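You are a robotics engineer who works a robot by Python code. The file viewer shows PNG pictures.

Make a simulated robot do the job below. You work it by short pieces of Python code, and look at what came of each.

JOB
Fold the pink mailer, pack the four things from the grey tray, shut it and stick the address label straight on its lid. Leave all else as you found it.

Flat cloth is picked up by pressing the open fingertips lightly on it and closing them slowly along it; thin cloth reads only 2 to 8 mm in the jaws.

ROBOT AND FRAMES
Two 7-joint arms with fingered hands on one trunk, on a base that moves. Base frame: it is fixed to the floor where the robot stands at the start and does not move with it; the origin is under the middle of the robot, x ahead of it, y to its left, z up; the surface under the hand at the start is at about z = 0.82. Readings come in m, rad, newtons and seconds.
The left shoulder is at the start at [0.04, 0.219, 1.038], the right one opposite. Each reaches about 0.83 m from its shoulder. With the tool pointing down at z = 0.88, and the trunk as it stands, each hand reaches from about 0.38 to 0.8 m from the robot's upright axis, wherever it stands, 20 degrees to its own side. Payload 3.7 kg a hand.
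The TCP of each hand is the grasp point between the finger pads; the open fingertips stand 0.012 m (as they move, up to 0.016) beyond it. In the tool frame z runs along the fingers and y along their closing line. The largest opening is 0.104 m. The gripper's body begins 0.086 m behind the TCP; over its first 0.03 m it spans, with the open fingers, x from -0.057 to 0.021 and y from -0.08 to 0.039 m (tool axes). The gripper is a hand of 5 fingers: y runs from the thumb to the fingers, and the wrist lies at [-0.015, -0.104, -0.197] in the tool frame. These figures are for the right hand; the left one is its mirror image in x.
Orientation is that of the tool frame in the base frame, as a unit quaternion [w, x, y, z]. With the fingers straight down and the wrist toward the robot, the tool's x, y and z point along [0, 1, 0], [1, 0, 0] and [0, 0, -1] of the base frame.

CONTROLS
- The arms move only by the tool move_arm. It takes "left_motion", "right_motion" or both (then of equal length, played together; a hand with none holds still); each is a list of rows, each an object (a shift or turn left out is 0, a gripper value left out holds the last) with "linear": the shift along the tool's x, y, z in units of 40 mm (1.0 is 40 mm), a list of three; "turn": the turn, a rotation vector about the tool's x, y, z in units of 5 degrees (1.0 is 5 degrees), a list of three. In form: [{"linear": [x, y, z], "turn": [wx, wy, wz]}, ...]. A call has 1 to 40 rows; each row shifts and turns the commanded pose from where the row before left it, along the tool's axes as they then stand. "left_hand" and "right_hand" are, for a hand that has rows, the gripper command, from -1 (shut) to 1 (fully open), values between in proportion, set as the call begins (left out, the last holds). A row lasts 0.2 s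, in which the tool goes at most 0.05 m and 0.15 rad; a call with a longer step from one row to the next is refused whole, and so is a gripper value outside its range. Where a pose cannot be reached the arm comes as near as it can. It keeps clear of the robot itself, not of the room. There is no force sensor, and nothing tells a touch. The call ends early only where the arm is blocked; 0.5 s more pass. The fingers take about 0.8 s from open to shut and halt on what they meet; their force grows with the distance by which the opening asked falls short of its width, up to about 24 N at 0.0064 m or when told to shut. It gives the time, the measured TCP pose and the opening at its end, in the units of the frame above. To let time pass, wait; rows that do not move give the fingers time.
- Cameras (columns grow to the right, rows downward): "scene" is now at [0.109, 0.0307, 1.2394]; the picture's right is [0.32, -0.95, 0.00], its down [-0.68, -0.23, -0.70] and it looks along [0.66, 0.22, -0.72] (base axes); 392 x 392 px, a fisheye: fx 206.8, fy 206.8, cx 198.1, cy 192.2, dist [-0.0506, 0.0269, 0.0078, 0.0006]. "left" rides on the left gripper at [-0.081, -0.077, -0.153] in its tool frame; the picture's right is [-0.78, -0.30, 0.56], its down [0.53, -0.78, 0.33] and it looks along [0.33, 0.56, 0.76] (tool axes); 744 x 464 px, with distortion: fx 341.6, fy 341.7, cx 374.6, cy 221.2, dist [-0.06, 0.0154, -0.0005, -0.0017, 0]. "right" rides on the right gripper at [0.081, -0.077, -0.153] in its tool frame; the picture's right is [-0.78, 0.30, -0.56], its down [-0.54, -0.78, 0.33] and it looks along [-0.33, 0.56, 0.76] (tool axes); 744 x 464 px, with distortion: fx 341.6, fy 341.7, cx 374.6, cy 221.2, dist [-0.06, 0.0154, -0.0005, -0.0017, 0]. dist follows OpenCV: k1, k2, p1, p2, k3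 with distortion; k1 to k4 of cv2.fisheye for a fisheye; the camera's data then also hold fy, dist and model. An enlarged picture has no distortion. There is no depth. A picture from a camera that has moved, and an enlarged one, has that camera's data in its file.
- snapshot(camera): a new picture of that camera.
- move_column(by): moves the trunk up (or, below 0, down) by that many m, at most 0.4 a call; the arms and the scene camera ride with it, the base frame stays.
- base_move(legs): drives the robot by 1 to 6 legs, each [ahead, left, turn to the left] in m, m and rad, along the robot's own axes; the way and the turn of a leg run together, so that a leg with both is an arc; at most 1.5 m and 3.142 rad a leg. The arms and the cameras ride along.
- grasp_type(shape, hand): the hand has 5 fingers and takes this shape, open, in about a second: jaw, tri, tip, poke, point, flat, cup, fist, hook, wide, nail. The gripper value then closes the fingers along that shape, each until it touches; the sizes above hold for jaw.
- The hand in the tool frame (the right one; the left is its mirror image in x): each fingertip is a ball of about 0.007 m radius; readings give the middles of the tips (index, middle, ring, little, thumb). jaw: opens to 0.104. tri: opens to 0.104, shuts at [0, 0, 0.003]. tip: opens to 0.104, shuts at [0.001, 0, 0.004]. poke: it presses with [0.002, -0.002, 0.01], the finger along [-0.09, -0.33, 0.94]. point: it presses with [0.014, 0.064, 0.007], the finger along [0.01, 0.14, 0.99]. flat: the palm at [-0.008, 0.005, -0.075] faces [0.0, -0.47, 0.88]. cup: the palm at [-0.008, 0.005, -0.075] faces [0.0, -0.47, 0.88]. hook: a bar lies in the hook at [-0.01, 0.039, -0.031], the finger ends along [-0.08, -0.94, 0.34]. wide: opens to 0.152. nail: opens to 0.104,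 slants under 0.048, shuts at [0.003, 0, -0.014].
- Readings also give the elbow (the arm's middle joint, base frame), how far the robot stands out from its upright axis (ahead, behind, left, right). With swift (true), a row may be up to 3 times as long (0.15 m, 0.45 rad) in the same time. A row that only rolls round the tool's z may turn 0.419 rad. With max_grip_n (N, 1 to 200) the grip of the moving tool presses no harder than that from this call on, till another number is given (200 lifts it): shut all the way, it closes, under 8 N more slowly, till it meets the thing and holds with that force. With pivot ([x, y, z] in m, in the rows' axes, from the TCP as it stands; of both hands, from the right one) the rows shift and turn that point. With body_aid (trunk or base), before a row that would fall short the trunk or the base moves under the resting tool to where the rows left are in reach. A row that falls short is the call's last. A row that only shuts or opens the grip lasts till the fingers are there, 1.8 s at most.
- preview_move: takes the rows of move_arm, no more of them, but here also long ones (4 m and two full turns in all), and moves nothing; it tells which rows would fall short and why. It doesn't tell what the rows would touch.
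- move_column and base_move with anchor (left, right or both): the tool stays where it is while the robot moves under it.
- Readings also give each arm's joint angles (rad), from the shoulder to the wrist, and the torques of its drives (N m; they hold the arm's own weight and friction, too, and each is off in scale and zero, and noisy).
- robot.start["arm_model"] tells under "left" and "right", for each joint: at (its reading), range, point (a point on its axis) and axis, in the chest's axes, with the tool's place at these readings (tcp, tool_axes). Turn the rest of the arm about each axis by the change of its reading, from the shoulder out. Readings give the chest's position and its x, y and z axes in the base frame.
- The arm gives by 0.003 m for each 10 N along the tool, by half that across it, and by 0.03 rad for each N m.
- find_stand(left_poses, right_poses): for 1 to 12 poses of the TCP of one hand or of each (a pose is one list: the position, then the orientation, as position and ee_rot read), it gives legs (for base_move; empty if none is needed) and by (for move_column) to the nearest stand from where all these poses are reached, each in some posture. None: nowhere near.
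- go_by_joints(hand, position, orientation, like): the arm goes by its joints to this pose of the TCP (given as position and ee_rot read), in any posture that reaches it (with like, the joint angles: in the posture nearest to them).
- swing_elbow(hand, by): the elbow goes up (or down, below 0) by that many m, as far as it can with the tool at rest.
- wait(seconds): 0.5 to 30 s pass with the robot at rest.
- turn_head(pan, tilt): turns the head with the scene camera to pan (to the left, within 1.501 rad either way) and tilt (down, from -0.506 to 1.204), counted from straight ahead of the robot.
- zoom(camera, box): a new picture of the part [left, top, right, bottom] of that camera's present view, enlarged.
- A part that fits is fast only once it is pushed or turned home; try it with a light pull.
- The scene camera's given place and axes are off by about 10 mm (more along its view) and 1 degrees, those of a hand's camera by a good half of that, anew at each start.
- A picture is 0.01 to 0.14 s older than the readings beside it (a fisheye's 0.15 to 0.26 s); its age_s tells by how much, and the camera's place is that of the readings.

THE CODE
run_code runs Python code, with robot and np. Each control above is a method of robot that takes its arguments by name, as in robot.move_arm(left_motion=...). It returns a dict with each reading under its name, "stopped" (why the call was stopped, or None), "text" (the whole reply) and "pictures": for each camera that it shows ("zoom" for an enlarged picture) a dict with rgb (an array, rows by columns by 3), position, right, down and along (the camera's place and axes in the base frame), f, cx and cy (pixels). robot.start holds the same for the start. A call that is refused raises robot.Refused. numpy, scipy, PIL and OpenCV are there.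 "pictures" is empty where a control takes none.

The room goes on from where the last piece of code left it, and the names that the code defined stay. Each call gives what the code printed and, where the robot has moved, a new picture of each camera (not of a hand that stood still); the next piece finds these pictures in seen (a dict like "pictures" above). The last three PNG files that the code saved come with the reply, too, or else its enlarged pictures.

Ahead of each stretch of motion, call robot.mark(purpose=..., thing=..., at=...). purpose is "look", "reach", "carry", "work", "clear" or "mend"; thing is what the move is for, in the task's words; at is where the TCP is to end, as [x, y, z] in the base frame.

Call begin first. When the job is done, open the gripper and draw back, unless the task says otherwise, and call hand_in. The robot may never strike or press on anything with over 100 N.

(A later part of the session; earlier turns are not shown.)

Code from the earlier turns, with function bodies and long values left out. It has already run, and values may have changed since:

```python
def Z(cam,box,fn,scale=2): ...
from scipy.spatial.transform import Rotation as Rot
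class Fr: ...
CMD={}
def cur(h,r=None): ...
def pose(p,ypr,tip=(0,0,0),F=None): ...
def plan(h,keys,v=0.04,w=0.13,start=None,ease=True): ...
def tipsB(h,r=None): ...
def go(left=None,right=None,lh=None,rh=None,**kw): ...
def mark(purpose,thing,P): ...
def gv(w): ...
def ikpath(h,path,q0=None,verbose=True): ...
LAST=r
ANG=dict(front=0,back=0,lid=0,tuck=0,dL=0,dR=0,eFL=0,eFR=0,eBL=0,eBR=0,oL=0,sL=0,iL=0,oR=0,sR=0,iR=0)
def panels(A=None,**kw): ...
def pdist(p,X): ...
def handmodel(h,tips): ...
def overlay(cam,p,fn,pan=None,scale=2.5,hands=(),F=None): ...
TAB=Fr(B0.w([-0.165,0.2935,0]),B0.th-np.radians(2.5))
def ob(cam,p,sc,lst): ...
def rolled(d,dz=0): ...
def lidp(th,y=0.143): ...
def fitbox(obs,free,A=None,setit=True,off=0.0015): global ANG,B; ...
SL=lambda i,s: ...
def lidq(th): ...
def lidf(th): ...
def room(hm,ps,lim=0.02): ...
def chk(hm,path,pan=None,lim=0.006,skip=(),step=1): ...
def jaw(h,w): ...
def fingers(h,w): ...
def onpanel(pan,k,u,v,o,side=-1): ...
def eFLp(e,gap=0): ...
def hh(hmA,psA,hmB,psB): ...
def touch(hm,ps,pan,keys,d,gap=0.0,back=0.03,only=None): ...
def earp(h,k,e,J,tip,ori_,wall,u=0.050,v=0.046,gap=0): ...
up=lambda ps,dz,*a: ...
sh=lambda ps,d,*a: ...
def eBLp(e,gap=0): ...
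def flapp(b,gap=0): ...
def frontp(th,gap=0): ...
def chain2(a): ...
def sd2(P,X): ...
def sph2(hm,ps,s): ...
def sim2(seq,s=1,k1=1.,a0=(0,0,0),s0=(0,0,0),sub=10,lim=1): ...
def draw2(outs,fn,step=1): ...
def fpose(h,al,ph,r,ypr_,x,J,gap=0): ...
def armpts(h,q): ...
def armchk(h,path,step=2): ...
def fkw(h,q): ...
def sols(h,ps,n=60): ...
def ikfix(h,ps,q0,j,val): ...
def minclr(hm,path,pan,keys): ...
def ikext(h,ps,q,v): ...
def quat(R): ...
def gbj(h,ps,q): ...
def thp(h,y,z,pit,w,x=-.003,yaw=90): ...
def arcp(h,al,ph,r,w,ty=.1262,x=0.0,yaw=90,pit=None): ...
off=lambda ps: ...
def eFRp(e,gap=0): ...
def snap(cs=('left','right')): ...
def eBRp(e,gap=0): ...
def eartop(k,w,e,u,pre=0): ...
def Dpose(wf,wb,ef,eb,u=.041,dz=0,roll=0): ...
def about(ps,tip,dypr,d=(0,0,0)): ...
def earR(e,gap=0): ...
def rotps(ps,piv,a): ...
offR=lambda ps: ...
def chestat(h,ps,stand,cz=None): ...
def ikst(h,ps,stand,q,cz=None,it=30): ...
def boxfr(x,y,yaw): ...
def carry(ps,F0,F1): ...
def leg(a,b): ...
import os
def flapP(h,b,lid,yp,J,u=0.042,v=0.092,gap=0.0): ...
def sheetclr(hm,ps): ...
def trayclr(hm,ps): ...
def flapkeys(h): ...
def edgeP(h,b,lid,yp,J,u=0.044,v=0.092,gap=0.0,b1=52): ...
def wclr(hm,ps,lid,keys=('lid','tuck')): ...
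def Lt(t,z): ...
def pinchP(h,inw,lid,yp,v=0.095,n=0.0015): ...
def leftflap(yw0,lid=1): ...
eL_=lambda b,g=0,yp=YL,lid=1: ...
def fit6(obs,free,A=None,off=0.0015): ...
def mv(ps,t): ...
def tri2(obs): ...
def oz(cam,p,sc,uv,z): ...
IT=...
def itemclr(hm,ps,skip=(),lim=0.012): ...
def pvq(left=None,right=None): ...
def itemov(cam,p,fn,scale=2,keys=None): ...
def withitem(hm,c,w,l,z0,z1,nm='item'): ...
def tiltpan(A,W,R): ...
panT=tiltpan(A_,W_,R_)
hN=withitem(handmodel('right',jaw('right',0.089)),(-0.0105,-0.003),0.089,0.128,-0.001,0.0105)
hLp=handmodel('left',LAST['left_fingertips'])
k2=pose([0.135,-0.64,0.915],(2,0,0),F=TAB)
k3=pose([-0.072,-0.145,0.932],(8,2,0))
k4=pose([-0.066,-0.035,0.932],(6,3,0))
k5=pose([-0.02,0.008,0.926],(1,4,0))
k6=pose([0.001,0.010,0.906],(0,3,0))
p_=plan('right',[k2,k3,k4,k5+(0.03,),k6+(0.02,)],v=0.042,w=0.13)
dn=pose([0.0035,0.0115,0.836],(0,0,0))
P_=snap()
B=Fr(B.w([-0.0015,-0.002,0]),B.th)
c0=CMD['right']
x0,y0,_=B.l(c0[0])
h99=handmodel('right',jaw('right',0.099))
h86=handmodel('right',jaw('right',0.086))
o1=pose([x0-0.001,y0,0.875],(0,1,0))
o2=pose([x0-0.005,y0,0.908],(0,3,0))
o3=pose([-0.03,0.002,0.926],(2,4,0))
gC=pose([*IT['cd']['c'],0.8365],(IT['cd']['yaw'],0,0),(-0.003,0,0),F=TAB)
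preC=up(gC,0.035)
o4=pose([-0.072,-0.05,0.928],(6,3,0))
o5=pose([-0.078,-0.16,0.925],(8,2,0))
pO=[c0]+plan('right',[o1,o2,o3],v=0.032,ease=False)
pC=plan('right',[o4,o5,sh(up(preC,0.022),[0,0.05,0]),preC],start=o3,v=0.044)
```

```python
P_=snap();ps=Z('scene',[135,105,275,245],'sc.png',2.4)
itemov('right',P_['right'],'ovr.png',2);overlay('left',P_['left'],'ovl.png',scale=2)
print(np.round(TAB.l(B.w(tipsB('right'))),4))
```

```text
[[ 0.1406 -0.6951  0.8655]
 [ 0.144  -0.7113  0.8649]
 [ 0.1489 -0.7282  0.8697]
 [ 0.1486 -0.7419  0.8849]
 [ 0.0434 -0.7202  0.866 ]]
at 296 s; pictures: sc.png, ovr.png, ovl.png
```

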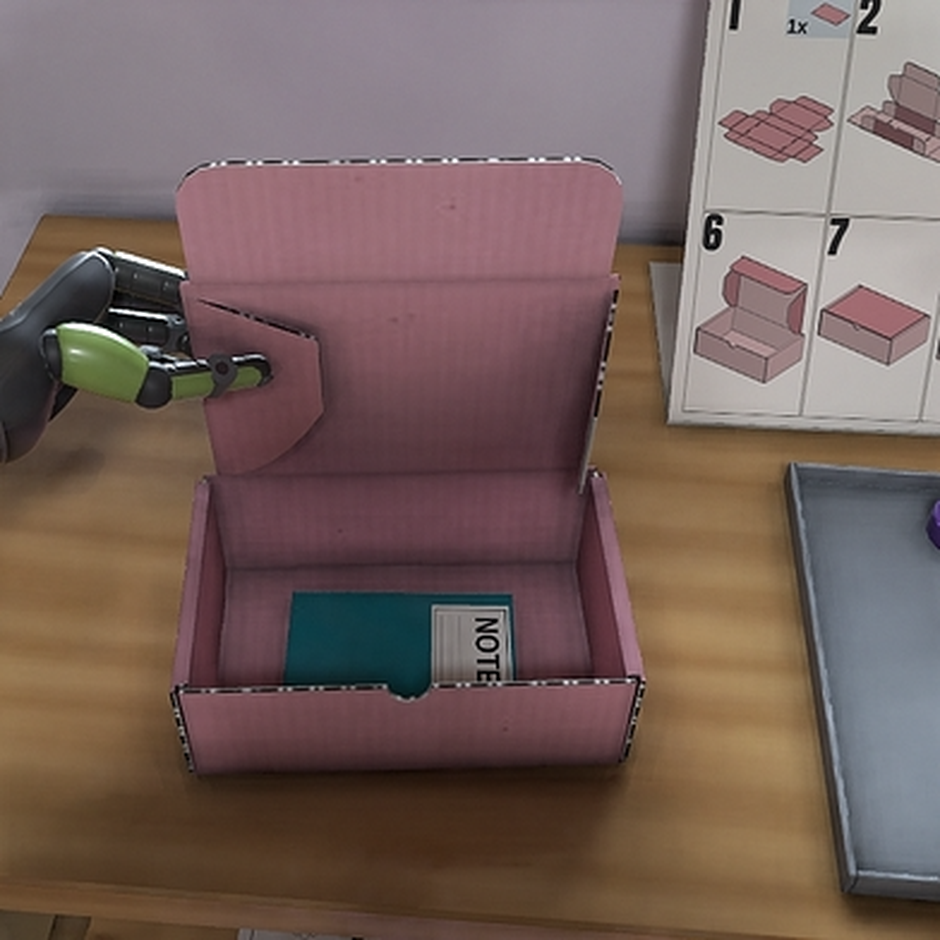

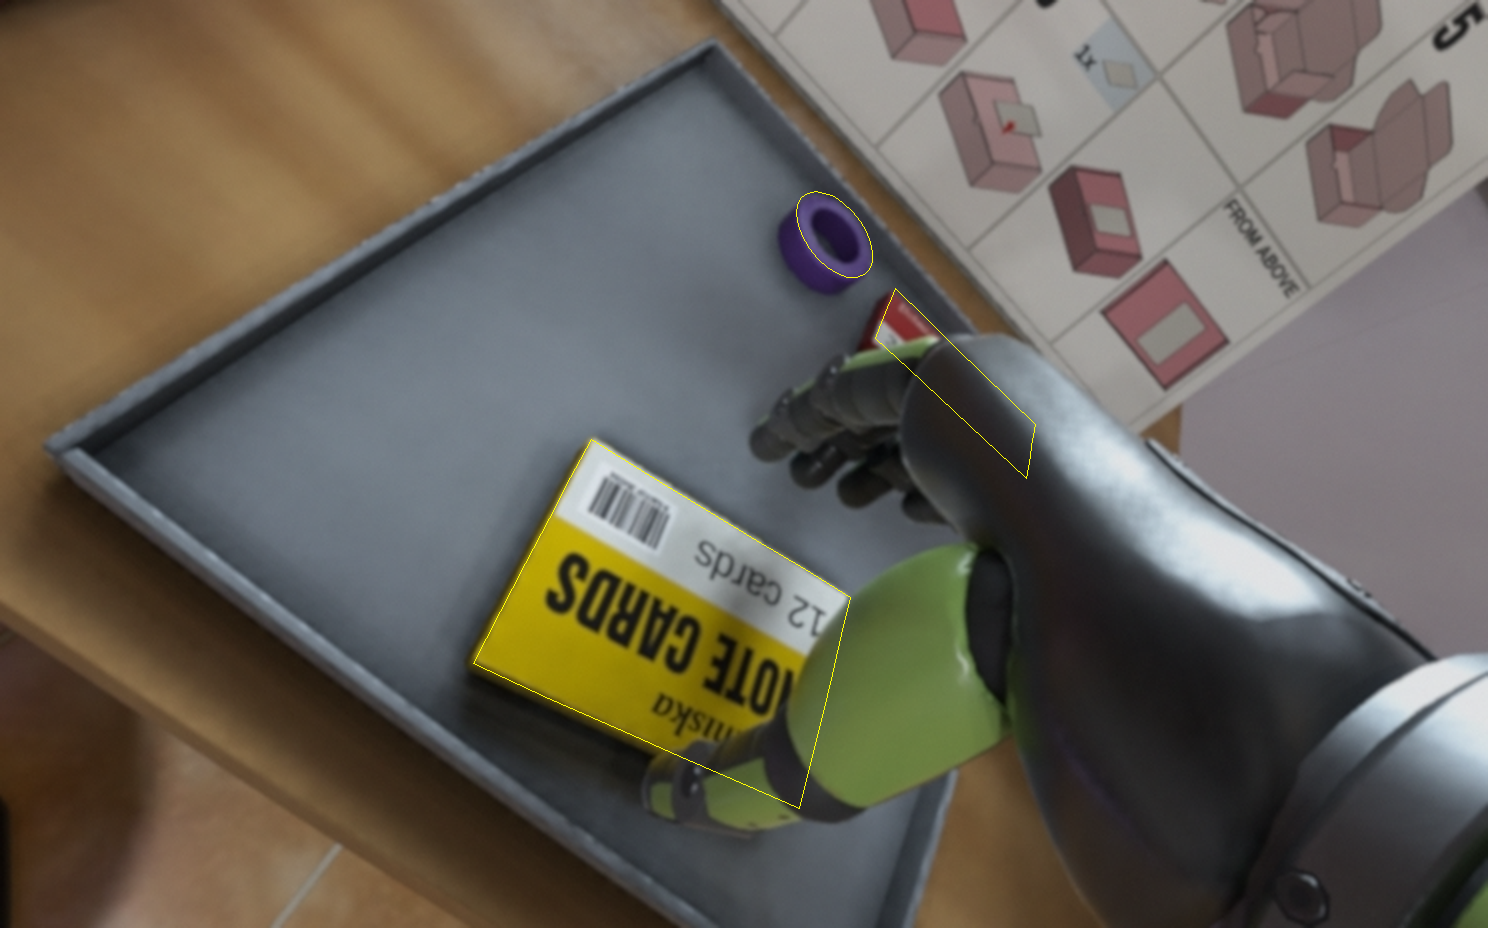

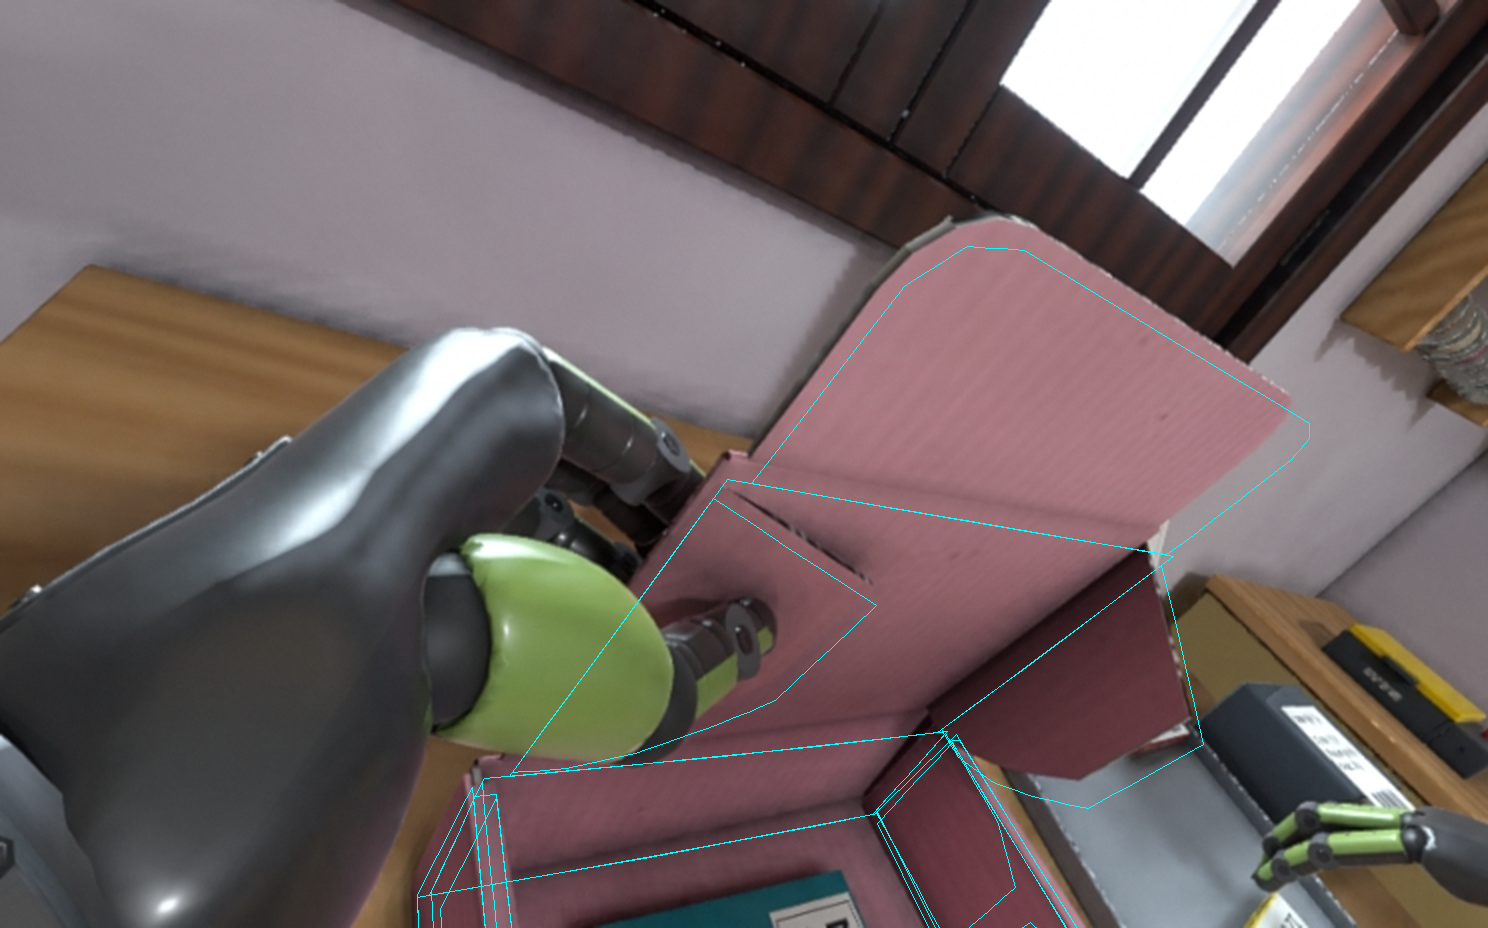

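```python
gC=sh(up(CMD['right'],-0.0332),[-0.001,0,0])
go(right=[up(gC,0.016),up(gC,0.004),gC])
go(right=[gC],rh=-1,max_grip_n=12)
print(np.round(TAB.l(B.w(tipsB('right'))),4))
OBl=ob('left',P_['left'],2,[((728,456),'lid',(.143,.105,0)),((871,583),'dL',(.063,.115,0)),((863,805),'floor',(.073,-.1085)),((1190,722),'dR',(.063,.115,0)),((1079,780),'dR',(.063,.063,0))])+ob('scene',ps,2.4,[((318,340),'dL',(.063,.115,0)),((183,283),'lid',(.143,.105,0)),((619,277),'lid',(.143,-.105,0)),((181,688),'front',(.072,.113,0)),((636,680),'front',(.072,-.113,0)),((195,773),'front',(0,.115,-.0015)),((620,764),'front',(0,-.115,-.0015)),((581,490),'dR',(.063,.063,0))])
A_,W_,R_=fit6(OBl,['x','y','th','lid','dL','dR','rx','ry','z'])
fitbox(OBl,['x','y','th','lid','dL','dR'])
for uv in[(292,592),(513,594)]: print(B.l(oz('scene',ps,2.4,uv,0.8362)))
```

```text
t 296.7 stopped None
  right [-0.0824 -0.3716  0.8389] [ 7.3 -0.1  0.1] w 0.0855 jaw err mm [ 2.  -0.6  0.6] rot [0.1 0.1 0.1] 
    q [1.33, 1.347, -1.855, 1.913, 0.775, -0.597, 0.897] tq [8.5, 2.22, 6.81, 1.43, -0.24, 0.83, 0.18]
t 298.2 stopped None
  right [-0.0823 -0.3715  0.8389] [ 7.3 -0.1  0.1] w 0.0709 jaw err mm [ 2.  -0.5  0.6] rot [0.1 0.1 0.1] 
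    q [1.332, 1.347, -1.855, 1.913, 0.775, -0.597, 0.895] tq [8.95, 1.74, 6.74, 1.47, -0.17, 0.67, 0.1]
[[ 0.1329 -0.6989  0.8346]
 [ 0.1357 -0.7149  0.8356]
 [ 0.14   -0.7323  0.839 ]
 [ 0.1389 -0.7472  0.8506]
 [ 0.0513 -0.7199  0.836 ]]
{'x': 4.0, 'y': -0.8, 'th': 1.9, 'lid': 11.2, 'dL': 172.0, 'dR': 104.8, 'rx': 0.2, 'ry': 1.6, 'z': 3.8} res [1.3 0.8 1.8 1.6 1.4 0.6 0.1 2.6 2.  1.3 1.8 2.2 2.2]
{'x': 7.9, 'y': -1.4, 'th': 1.5, 'lid': 9.7, 'dL': 171.4, 'dR': 103.9} res [2.5 2.1 4.2 1.9 1.5 0.2 1.  2.9 1.6 2.8 0.8 1.8 2.3]
[0.04   0.0675 0.8362]
[ 0.0368 -0.0629  0.8362]
at 298 s; pictures: scene, right
```

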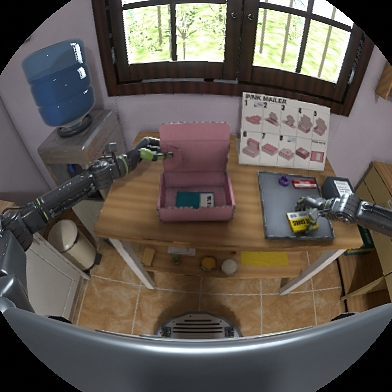

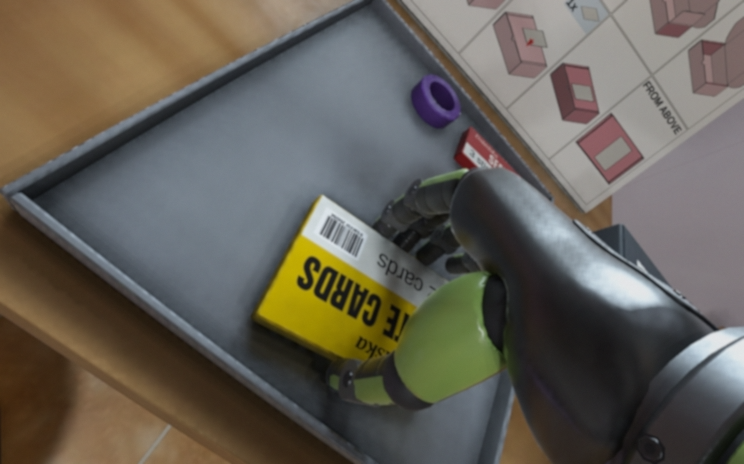

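```python
del IT['cd']
hC=withitem(handmodel('right',jaw('right',0.071)),(-0.003,0),0.073,0.11,0.001,0.0145)
c0=CMD['right'];XC=-0.006
k1=up(c0,0.03,0.02);k2=sh(up(c0,0.075),[0.003,0.07,0]);k3=pose([-0.074,-0.145,0.932],(6,2,0));k4=pose([-0.066,-0.035,0.932],(4,3,0));k5=pose([-0.025,0.004,0.928],(0,3,0));k6=pose([XC-0.001,0.006,0.906],(-1.5,2,0))
pN=plan('right',[k1,k2,k3,k4,k5+(0.03,),k6+(0.02,)],v=0.042,w=0.13);chk(hC,pN,panels(),0.008,skip=('floor',));print(pvq(right=pN),len(pN))
mark('carry','box of note cards',pose([XC,0.006,0.851],(0,0,0))[0])
go(right=pN[:2]);w=LAST['right_grip_width']
```

```text
every row is in reach 15
t 299.1 stopped None
  right [-0.099  -0.367   0.8664] [ 5.8 -0.1  0.1] w 0.0703 jaw err mm [2.6 0.1 0.1] rot [0.1 0.1 0.1] 
    q [1.386, 1.386, -1.824, 1.96, 0.869, -0.661, 0.817] tq [8.73, 1.21, 7.62, 1.42, -0.13, 0.86, 0.13]
at 299 s; pictures: scene, right
```

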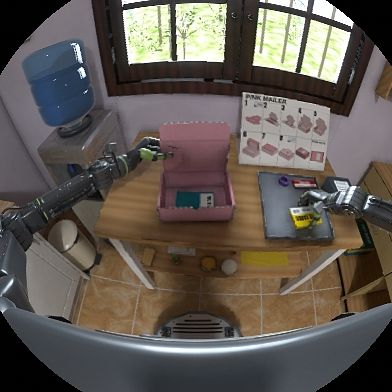

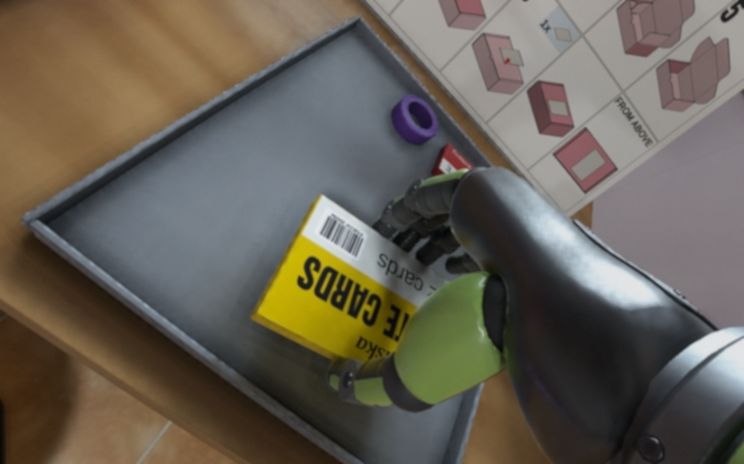

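```python
k7=pose([XC+0.001,0.006,0.862],(-1.5,0,0))
p_=plan('right',[k2,k3,k4,k5+(0.03,),k6+(0.025,),k7+(0.022,)],v=0.042,w=0.13);chk(hC,p_,panels(),0.006,skip=('floor',))
go(right=p_)
P_=snap();overlay('right',P_['right'],'ovr.png',scale=2)
```

```text
t 303.2 stopped None
  right [-0.0057  0.0082  0.8611] [-1.4 -0.   0. ] w 0.0701 jaw err mm [-0.7  2.2 -0.9] rot [-0.  -0.   0.1] 
    q [1.36, 0.229, -1.745, 1.525, 0.702, -1.253, 1.534] tq [16.68, -0.52, 7.32, 1.72, -0.64, 0.31, 0.09]
at 303 s; pictures: scene, right, ovr.png
```

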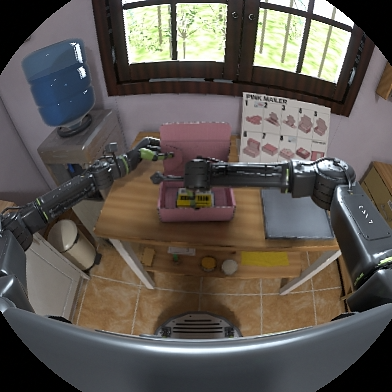

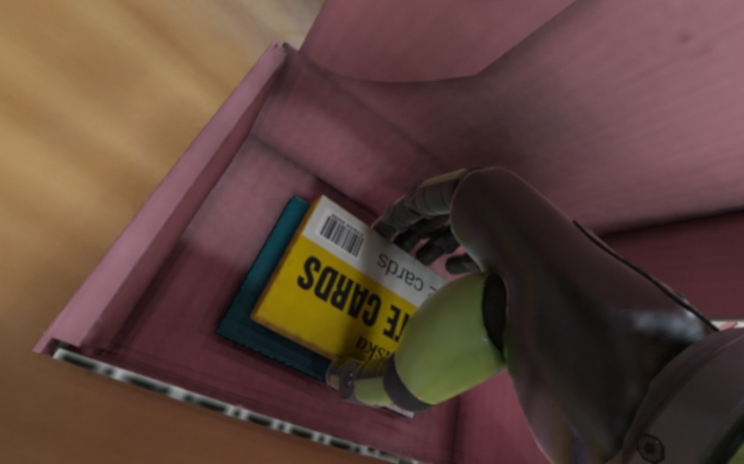

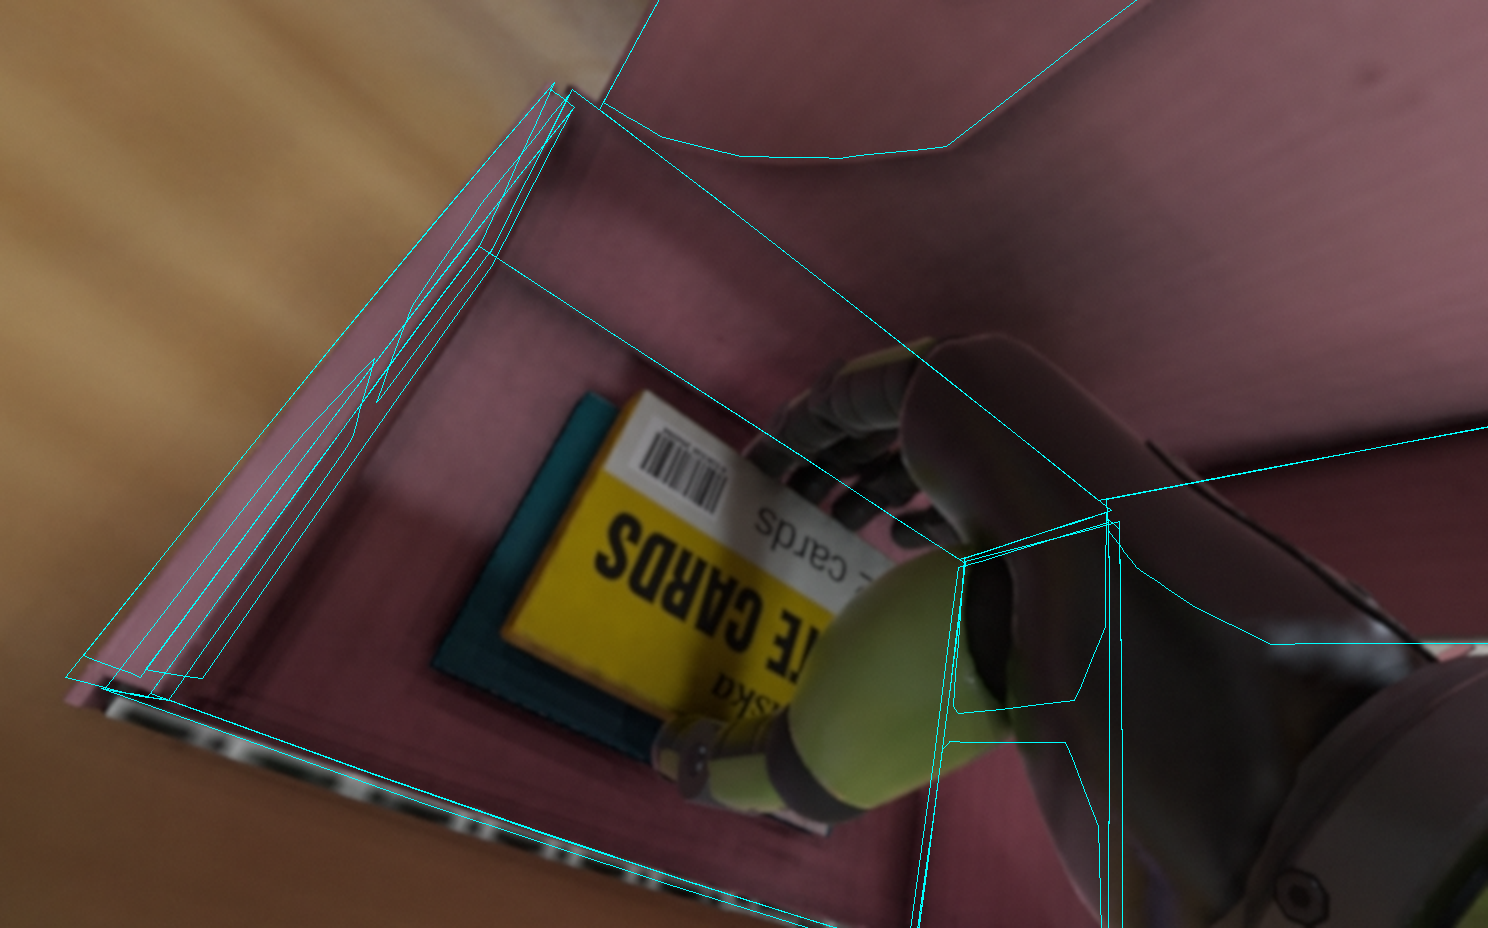

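```python
OBr=ob('right',P_['right'],2,[((108,712),'front',(.072,.113,0)),((500,272),'floor',(.073,.1085)),((910,840),'floor',(-.02,-.1085)),((952,150),'dL',(.063,.063,0))])
fitbox([o for o in OBr if o[4][0]!=-.02]+OBl,['x','y','th','lid','dL','dR','back'],setit=False)
dn=up(CMD['right'],-0.0100)
go(right=[up(dn,0.004),dn])
x0,y0,_=B.l(dn[0])
h82=handmodel('right',jaw('right',0.082));h48=handmodel('right',jaw('right',0.048))
o1=pose([x0-0.001,y0,0.88],(-1,1,0));o2=pose([x0-0.008,y0-0.002,0.91],(0,2,0));o3=pose([-0.04,-0.005,0.926],(2,3,0))
pO=[dn]+plan('right',[o1,o2,o3],v=0.032,ease=False)
gW=pose([*IT['wx']['c'],0.8365],(IT['wx']['yaw'],0,0),(-0.005,0,0),F=TAB);preW=up(gW,0.035)
o4=pose([-0.066,-0.06,0.928],(4,2,0));o5=pose([-0.06,-0.17,0.925],(4,1,0))
pC=plan('right',[o4,o5,sh(up(preW,0.02),[-0.025,0.04,0]),preW],start=o3,v=0.045)
chk(h82,pO,panels(),0.004,skip=('floor',));chk(h82,pC[:2],panels(),0.006);chk(h48,pC,panels(),0.006);print(itemclr(h48,gW),sheetclr(h48,gW),sheetclr(h48,preW),pvq(right=pO+pC),len(pO),len(pC))
```

```text
{'x': -0.5, 'y': -0.3, 'th': 0.3, 'lid': 6.0, 'dL': 172.3, 'dR': 105.5, 'back': 89.4} res [1.9 2.8 0.7 2.2 1.5 4.3 2.2 1.7 0.4 1.  2.7 2.2 2.9 0.4 2.2 2. ]
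t 304.1 stopped None
  right [-0.0066  0.0078  0.8516] [-1.4  0.1  0.1] w 0.0707 jaw err mm [-1.6  1.8 -0.4] rot [ 0.1 -0.1  0.1] 
    q [1.36, 0.222, -1.772, 1.51, 0.7, -1.23, 1.548] tq [16.35, -0.53, 7.37, 1.58, -0.55, 0.28, 0.15]
 middle/wx:5.2 middle/floor:0.0 middle/rimB:-6.9 0.050422971986947236 0.059172971986947216 every row is in reach 4 12
at 304 s; pictures: scene, right
```

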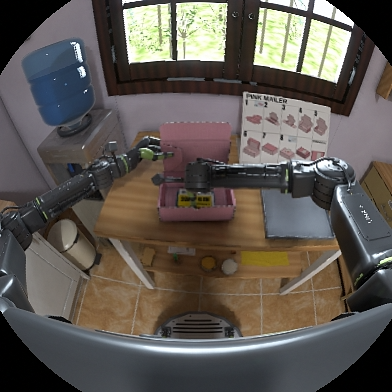

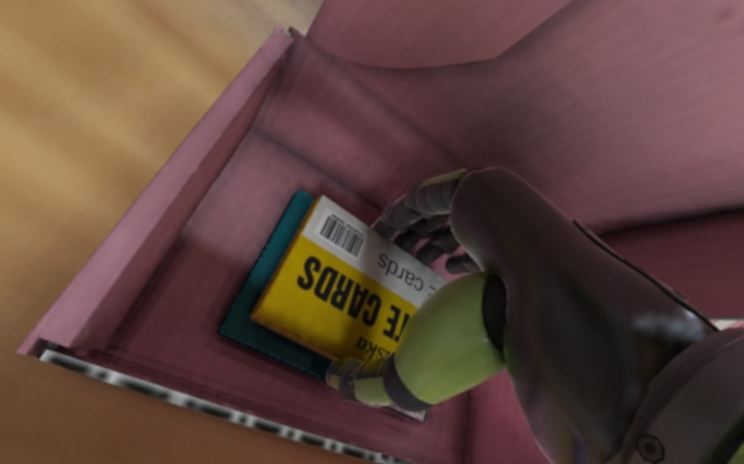

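```python
for w,dx,dy,pt in[(0.046,-0.003,0.015,0),(0.046,-0.003,0.015,5),(0.05,-0.005,0.02,5),(0.05,-0.005,0.02,0),(0.05,-0.005,0.028,6)]:
    hm=handmodel('right',jaw('right',w));it=IT['wx'];Rz=Rot.from_euler('z',it['yaw'],degrees=True).as_matrix()
    k=pose(np.array([*it['c'],0.8375])+Rz@[dx,dy,0],(it['yaw'],pt,0),F=TAB);print(w,dx,dy,pt,itemclr(hm,k),np.round(TAB.l(k[0]+jaw('right',w)@k[1].T)[[0,1,4]],4).tolist())
X=handmodel('right',jaw('right',.046));m=np.array([n.startswith('middle') for n in X[2]]);print(np.round(X[0][m][-9:],4))
```

```text
0.046 -0.003 0.015 0  index/wx:1.2 middle/floor:1.0 middle/rimB:-2.1 [[0.2994, -0.7488, 0.833], [0.3009, -0.7658, 0.8325], [0.2392, -0.7603, 0.834]]
0.046 -0.003 0.015 5  index/wx:1.5 thumb/floor:-0.2 middle/rimB:-0.1 [[0.2997, -0.7488, 0.8356], [0.3012, -0.7657, 0.8351], [0.2396, -0.7603, 0.8313]]
0.05 -0.005 0.02 5  index/wx:1.5 thumb/floor:-0.4 middle/rimB:0.7 [[0.2992, -0.7438, 0.8358], [0.3008, -0.7608, 0.8353], [0.2352, -0.7557, 0.8311]]
0.05 -0.005 0.02 0  index/wx:1.2 middle/floor:1.0 middle/rimB:-1.4 [[0.2989, -0.7439, 0.833], [0.3005, -0.7608, 0.8325], [0.2347, -0.7557, 0.834]]
0.05 -0.005 0.028 6  index/wx:1.5 thumb/floor:-0.9 middle/rimB:1.9 [[0.2985, -0.7359, 0.8364], [0.3001, -0.7528, 0.8359], [0.2346, -0.7477, 0.8306]]
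[[-0.0099  0.0451 -0.0328]
 [-0.0101  0.0442 -0.0271]
 [-0.0102  0.0434 -0.0214]
 [-0.0104  0.0425 -0.0156]
 [-0.0105  0.0417 -0.0099]
 [-0.0105  0.0417 -0.0099]
 [-0.0107  0.0378 -0.0049]
 [-0.0108  0.0339  0.    ]
 [-0.011   0.03    0.005 ]]
at 304 s; pictures: none, as the robot has not moved
```

```python
it=IT['wx'];Rz=Rot.from_euler('z',it['yaw'],degrees=True).as_matrix();J50=jaw('right',0.05);h50=handmodel('right',J50)
gW=pose(np.array([*it['c'],0.8378])+Rz@[-0.005,0.02,0],(it['yaw'],4,0),F=TAB);preW=up(gW,0.03)
pC=plan('right',[o4,o5,sh(up(preW,0.025),[-0.03,0.045,0]),preW],start=o3,v=0.045);chk(h50,pC,panels(),0.006)
mark('clear','box of note cards',o3[0])
go(right=pO,rh=gv(0.082))
mark('reach','box of seal wax',gW[0])
go(right=pC,rh=gv(0.05))
```

```text
t 306.1 stopped None
  right [-0.0408 -0.0064  0.9249] [2.  2.8 0. ] w 0.0826 jaw err mm [-0.8 -1.4 -1.1] rot [-0.   0.2  0. ] 
    q [1.482, 0.339, -1.723, 1.81, 0.737, -1.365, 1.571] tq [14.73, -0.55, 7.81, 0.62, -0.49, 0.27, 0.09]
t 309.6 stopped None
  right [ 0.0717 -0.4204  0.8669] [0.2 3.9 0.1] w 0.049 jaw err mm [ 1.   3.4 -0.9] rot [0.1 0.1 0.3] 
    q [1.438, 0.974, -1.836, 1.204, 1.354, -0.506, 0.408] tq [14.71, 0.62, 7.0, 0.04, -0.05, 0.86, 0.17]
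at 310 s; pictures: scene, right
```

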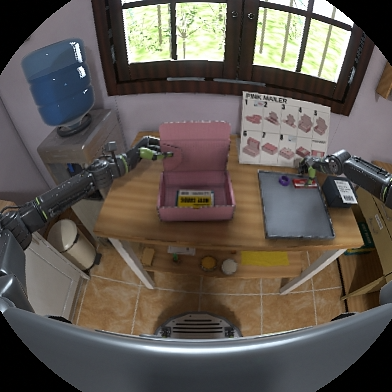

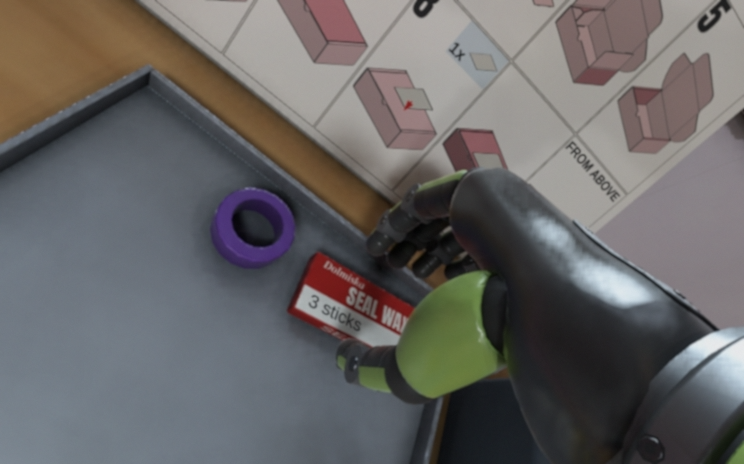

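```python
P_=snap();ps=Z('scene',[135,105,275,245],'sc.png',2.4)
pz=Z('right',[230,130,490,400],'x.png',1);os.remove('x.png')
itemov('right',pz,'ovr.png',2.4);print(pz['rgb'].shape)
print(np.round(TAB.l(B.w(tipsB('right'))),4))
```

```text
(462, 744, 3)
[[ 0.2996 -0.7406  0.865 ]
 [ 0.3015 -0.7569  0.8654]
 [ 0.3041 -0.7745  0.8686]
 [ 0.3069 -0.7874  0.8814]
 [ 0.2374 -0.7529  0.8615]]
at 310 s; pictures: sc.png, ovr.png
```

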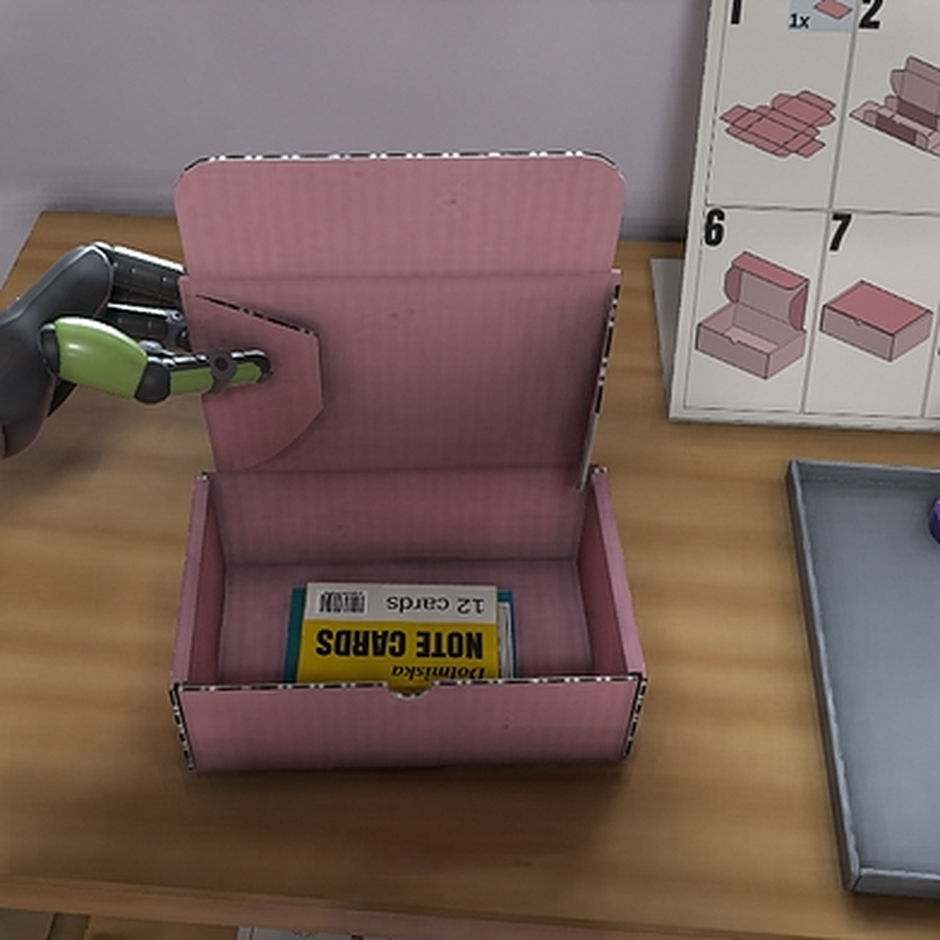

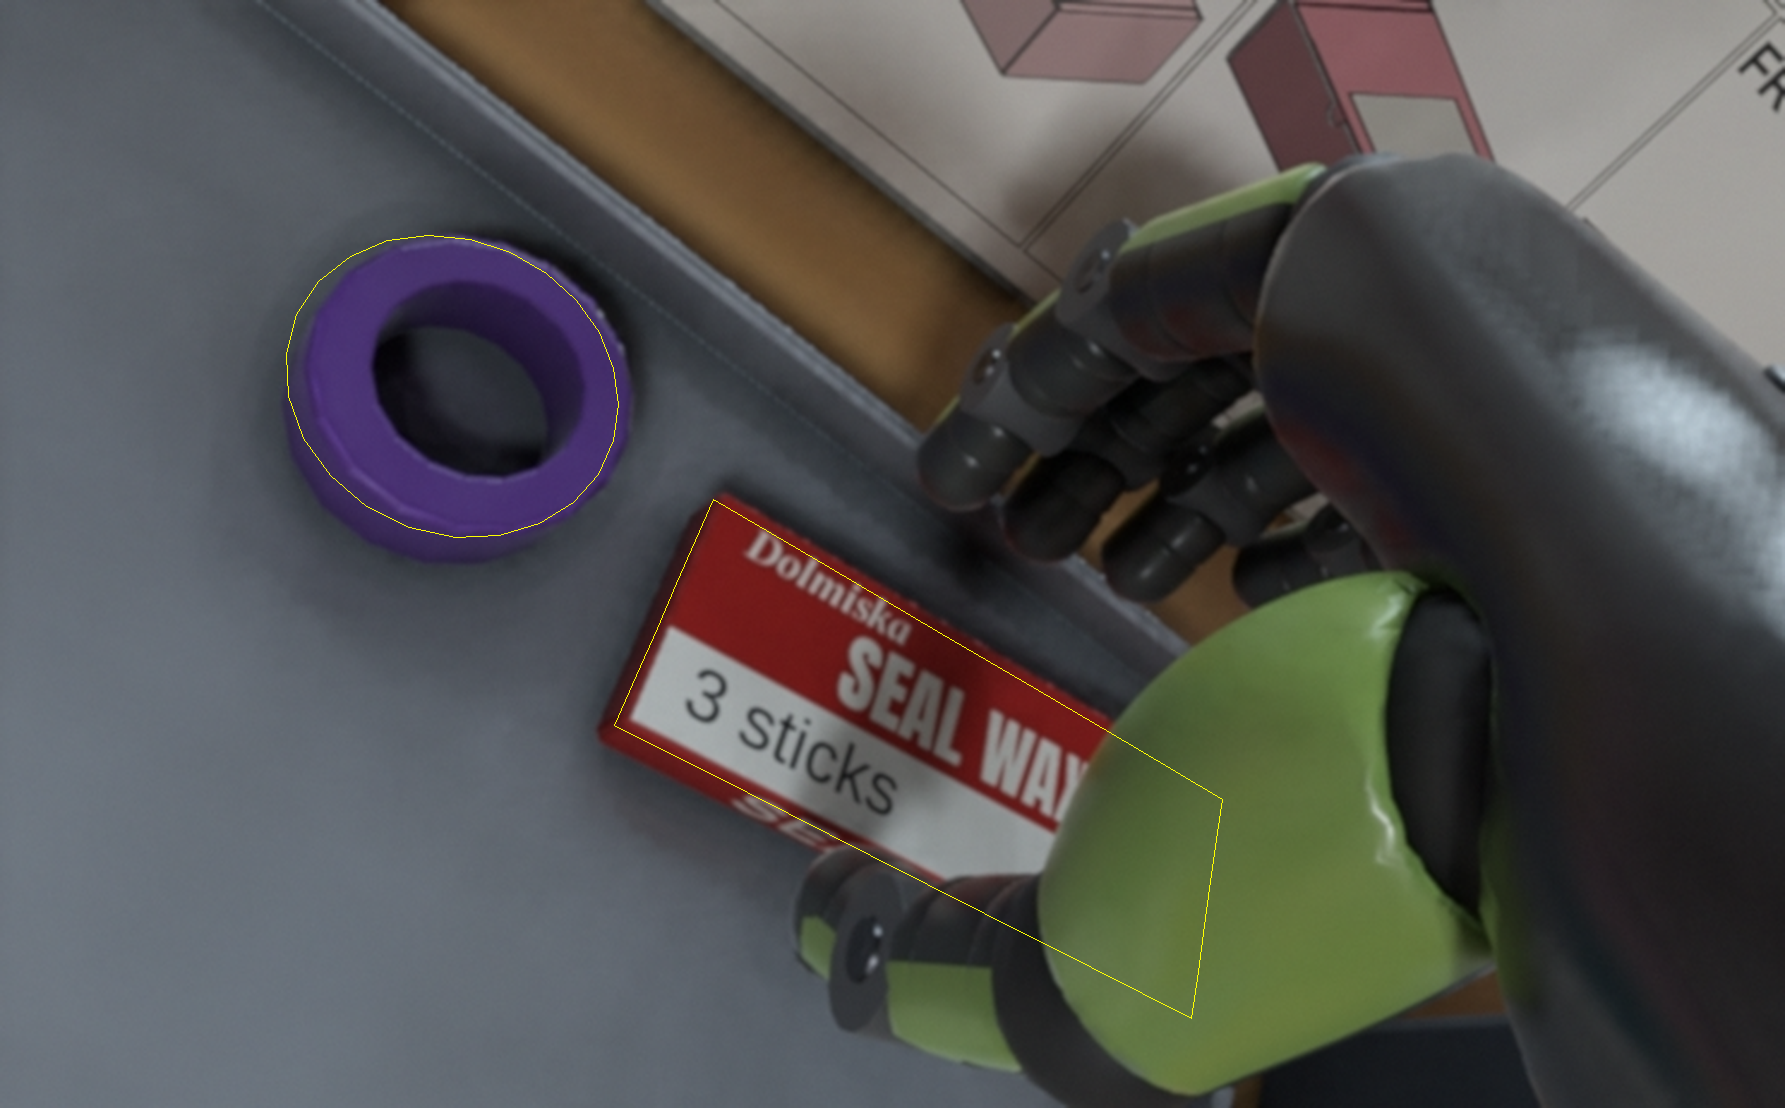

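```python
for nm,uv,z in[('wxBL',(724,492),.839),('wxB',(1112,720),.839),('wxFL',(630,722),.839),('rim floor',(700,352),.8245),('rim floor',(1110,660),.8245),('rim top in',(700,282),.841),('rim top in',(1150,640),.841),('rim top in',(700,282),.838),('rim top out',(700,258),.841),('tape c',(478,380),.842),('tape c2',(468,385),.842)]:
    print(nm,np.round(TAB.l(oz('right',pz,2.4,uv,z)),4))
X,e=tri2([('right',P_['right'],1,(150.5,67.5)),('scene',ps,2.4,(792,461))]);print('tray BL corner',TAB.l(X),e)
```

```text
wxBL [ 0.2903 -0.7175  0.839 ]
wxB [ 0.2979 -0.797   0.839 ]
wxFL [ 0.2523 -0.7218  0.839 ]
rim floor [ 0.3188 -0.7053  0.8245]
rim floor [ 0.3178 -0.8027  0.8245]
rim top in [ 0.3182 -0.6967  0.841 ]
rim top in [ 0.315  -0.7987  0.841 ]
rim top in [ 0.3205 -0.6971  0.838 ]
rim top out [ 0.3221 -0.6946  0.841 ]
tape c [ 0.2804 -0.6785  0.842 ]
tape c2 [ 0.2789 -0.6778  0.842 ]
tray BL corner [ 0.3285 -0.5741  0.8346] 6.547654157682648e-05
at 310 s; pictures: none, as the robot has not moved
```

```python
g=about(CMD['right'],J50[1],[0,-2,0]);gW=(g[0]+TAB.R@np.array([0.002,0,-0.0335]),g[1])
go(right=[up(gW,0.016),up(gW,0.004),gW])
print(np.round(TAB.l(B.w(tipsB('right'))),4))
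go(right=[gW],rh=-1,max_grip_n=8)
print(np.round(TAB.l(B.w(tipsB('right'))),4))
```

```text
t 310.5 stopped None
  right [ 0.0743 -0.4228  0.8389] [0.2 2.  0.1] w 0.0494 jaw err mm [1.6 1.2 3.5] rot [ 0.1 -0.   0.3] 
    q [1.37, 0.913, -1.817, 1.091, 1.44, -0.489, 0.311] tq [11.66, 1.11, 5.35, -0.54, 0.08, 0.56, 0.07]
[[ 0.3024 -0.7428  0.8359]
 [ 0.3043 -0.7591  0.8363]
 [ 0.307  -0.7767  0.8395]
 [ 0.3103 -0.7895  0.8522]
 [ 0.2385 -0.7543  0.8347]]
t 311.8 stopped None
  right [ 0.0742 -0.423   0.8384] [ 0.3  1.8 -0.1] w 0.034 jaw err mm [1.4 1.1 3. ] rot [-0.1  0.2  0.4] 
    q [1.37, 0.911, -1.817, 1.087, 1.443, -0.492, 0.305] tq [12.51, 1.9, 5.37, 0.26, 0.01, 0.87, 0.15]
[[ 0.2903 -0.7425  0.8355]
 [ 0.2939 -0.7605  0.8353]
 [ 0.2934 -0.778   0.8391]
 [ 0.2923 -0.7917  0.8509]
 [ 0.2401 -0.7551  0.8342]]
at 312 s; pictures: scene, right
```

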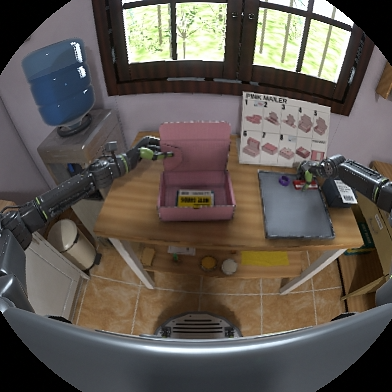

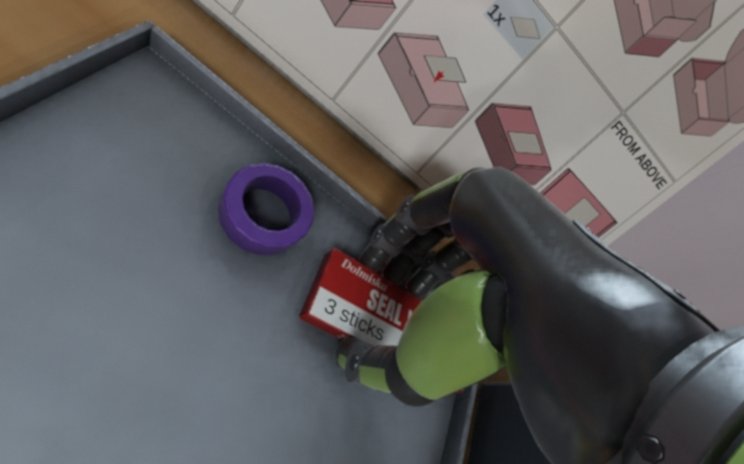

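```python
wxit=IT.pop('wx')
hW=withitem(handmodel('right',jaw('right',0.035)),(-0.021,0),0.0375,0.108,0.0,0.014)
c0=CMD['right'];XC=-0.005
k1=sh(up(c0,0.028),[-0.003,0,0],0.02);k2=sh(up(c0,0.075),[-0.045,0.08,0]);k3=pose([-0.052,-0.15,0.932],(3,2,0));k4=pose([-0.048,-0.03,0.93],(2,2,0));k5=pose([-0.018,0.019,0.922],(0,2,0));k6=pose([XC,0.023,0.9],(-1,2,0));k7=pose([XC+0.001,0.023,0.876],(-1.2,2,0))
pN=plan('right',[k1,k2,k3,k4,k5+(0.03,),k6+(0.025,),k7+(0.02,)],v=0.044,w=0.13);chk(hW,pN,panels(),0.008,skip=('floor',));print(pvq(right=pN),len(pN),[hh(hW,k,hLp,cur('left')) for k in pN[-3:]])
mark('carry','box of seal wax',pose([XC,0.023,0.865],(0,0,0))[0])
go(right=pN[:2])
```

```text
row 0  item/table:9
  row 11 ringP/dR:7 ringM/dR:8
every row is in reach 18 ['palm/thumb:40', 'palm/thumb:43', 'palm/thumb:46']
t 312.8 stopped None
  right [ 0.0715 -0.4222  0.8621] [0.4 2.  0.1] w 0.0321 jaw err mm [ 1.6  1.8 -0.4] rot [ 0.1 -0.   0.5] 
    q [1.442, 0.951, -1.85, 1.162, 1.422, -0.525, 0.349] tq [15.4, 1.52, 7.15, -0.03, -0.01, 0.86, 0.16]
at 313 s; pictures: scene, right
```

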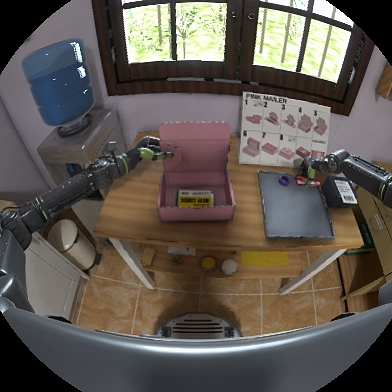

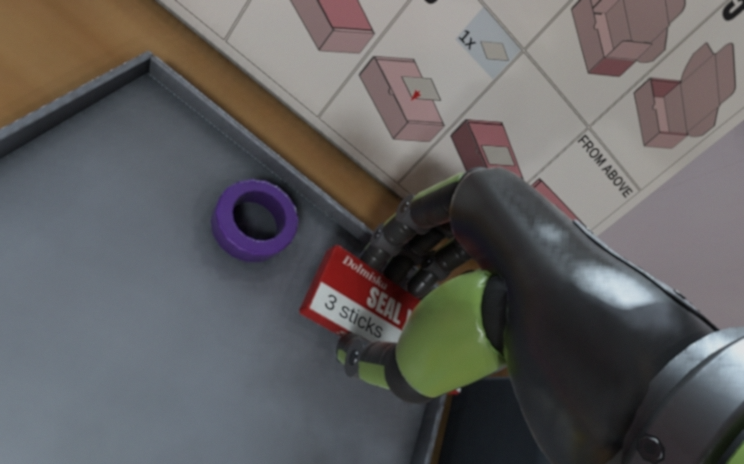

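```python
k4=pose([-0.054,-0.03,0.93],(2,2,0));k3=pose([-0.056,-0.15,0.932],(3,2,0))
p_=plan('right',[k2,k3,k4,k5+(0.03,),k6+(0.025,),k7+(0.02,)],v=0.044,w=0.13);chk(hW,p_,panels(),0.008,skip=('floor',))
go(right=p_)
P_=snap()
```

```text
t 317.3 stopped None
  right [-0.0055  0.0227  0.8756] [-1.3  1.8  0.1] w 0.0321 jaw err mm [-1.5 -0.3 -0.4] rot [ 0.1  0.2 -0.1] 
    q [1.435, 0.182, -1.799, 1.527, 0.735, -1.253, 1.593] tq [16.23, -0.63, 7.14, 1.03, -0.56, 0.23, 0.14]
at 317 s; pictures: scene, right
```

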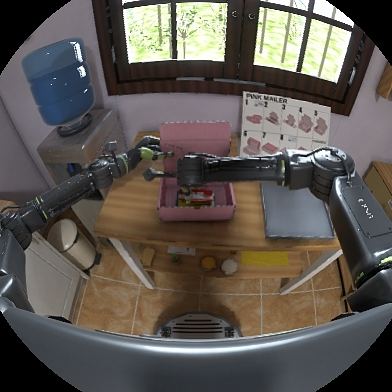

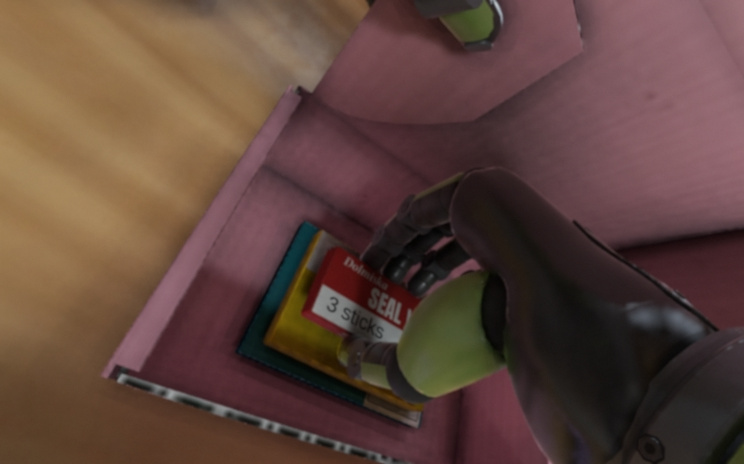

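```python
dn=up(CMD['right'],-0.0105)
go(right=[up(dn,0.004),dn])
IT['tp'].update(c=(0.2795,-0.678))
x0,y0,_=B.l(dn[0]);J58=jaw('right',0.058);h58=handmodel('right',J58)
o1=pose([x0-0.001,y0,0.893],(-1,2,0));o2=pose([x0-0.016,y0-0.008,0.918],(0,2,0));o3=pose([-0.045,-0.01,0.926],(0,2,0))
pO=[dn]+plan('right',[o1,o2,o3],v=0.034,ease=False)
YT=-50
gT=pose([*IT['tp']['c'],0.8385],(YT,0,0),(-0.002,0,0),F=TAB);preT=up(gT,0.035)
o4=pose([-0.06,-0.07,0.928],(-6,2,0));o5=pose([-0.04,-0.18,0.925],(-20,1,0))
pC=plan('right',[o4,o5,pose([0.245,-0.65,0.895],(YT+6,0,0),F=TAB),preT],start=o3,v=0.045)
chk(h58,pO,panels(),0.004,skip=('floor',));chk(h58,pC,panels(),0.008);print(itemclr(h58,gT),sheetclr(h58,gT),sheetclr(h58,preT),pvq(right=pO+pC),len(pO),len(pC));print(np.round(ikpath('right',pO+pC),2))
```

```text
t 318.1 stopped None
  right [-0.004   0.0246  0.8668] [-1.3  1.8  0.1] w 0.0321 jaw err mm [-0.   1.6  1.3] rot [ 0.1  0.2 -0.1] 
    q [1.414, 0.178, -1.806, 1.51, 0.717, -1.239, 1.595] tq [15.77, -0.64, 7.24, 0.97, -0.61, 0.3, 0.11]
 index/tp:7.4 middle/floor:2.0 index/rimB:-3.6 0.05587393785249579 0.06462393785249582 every row is in reach 4 10
right 0.59(j2) 0.61(j2) 0.57(j6) 0.53(j6) 0.51(j6) 0.48(j6) 0.48(j6) 0.49(j6) 0.50(j6) 0.51(j6) 0.52(j6) 0.55(j6) 0.59(j6) 0.63(j6)
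[ 1.26  0.59 -1.42  1.08  0.7  -1.38  1.54]
at 318 s; pictures: scene, right
```

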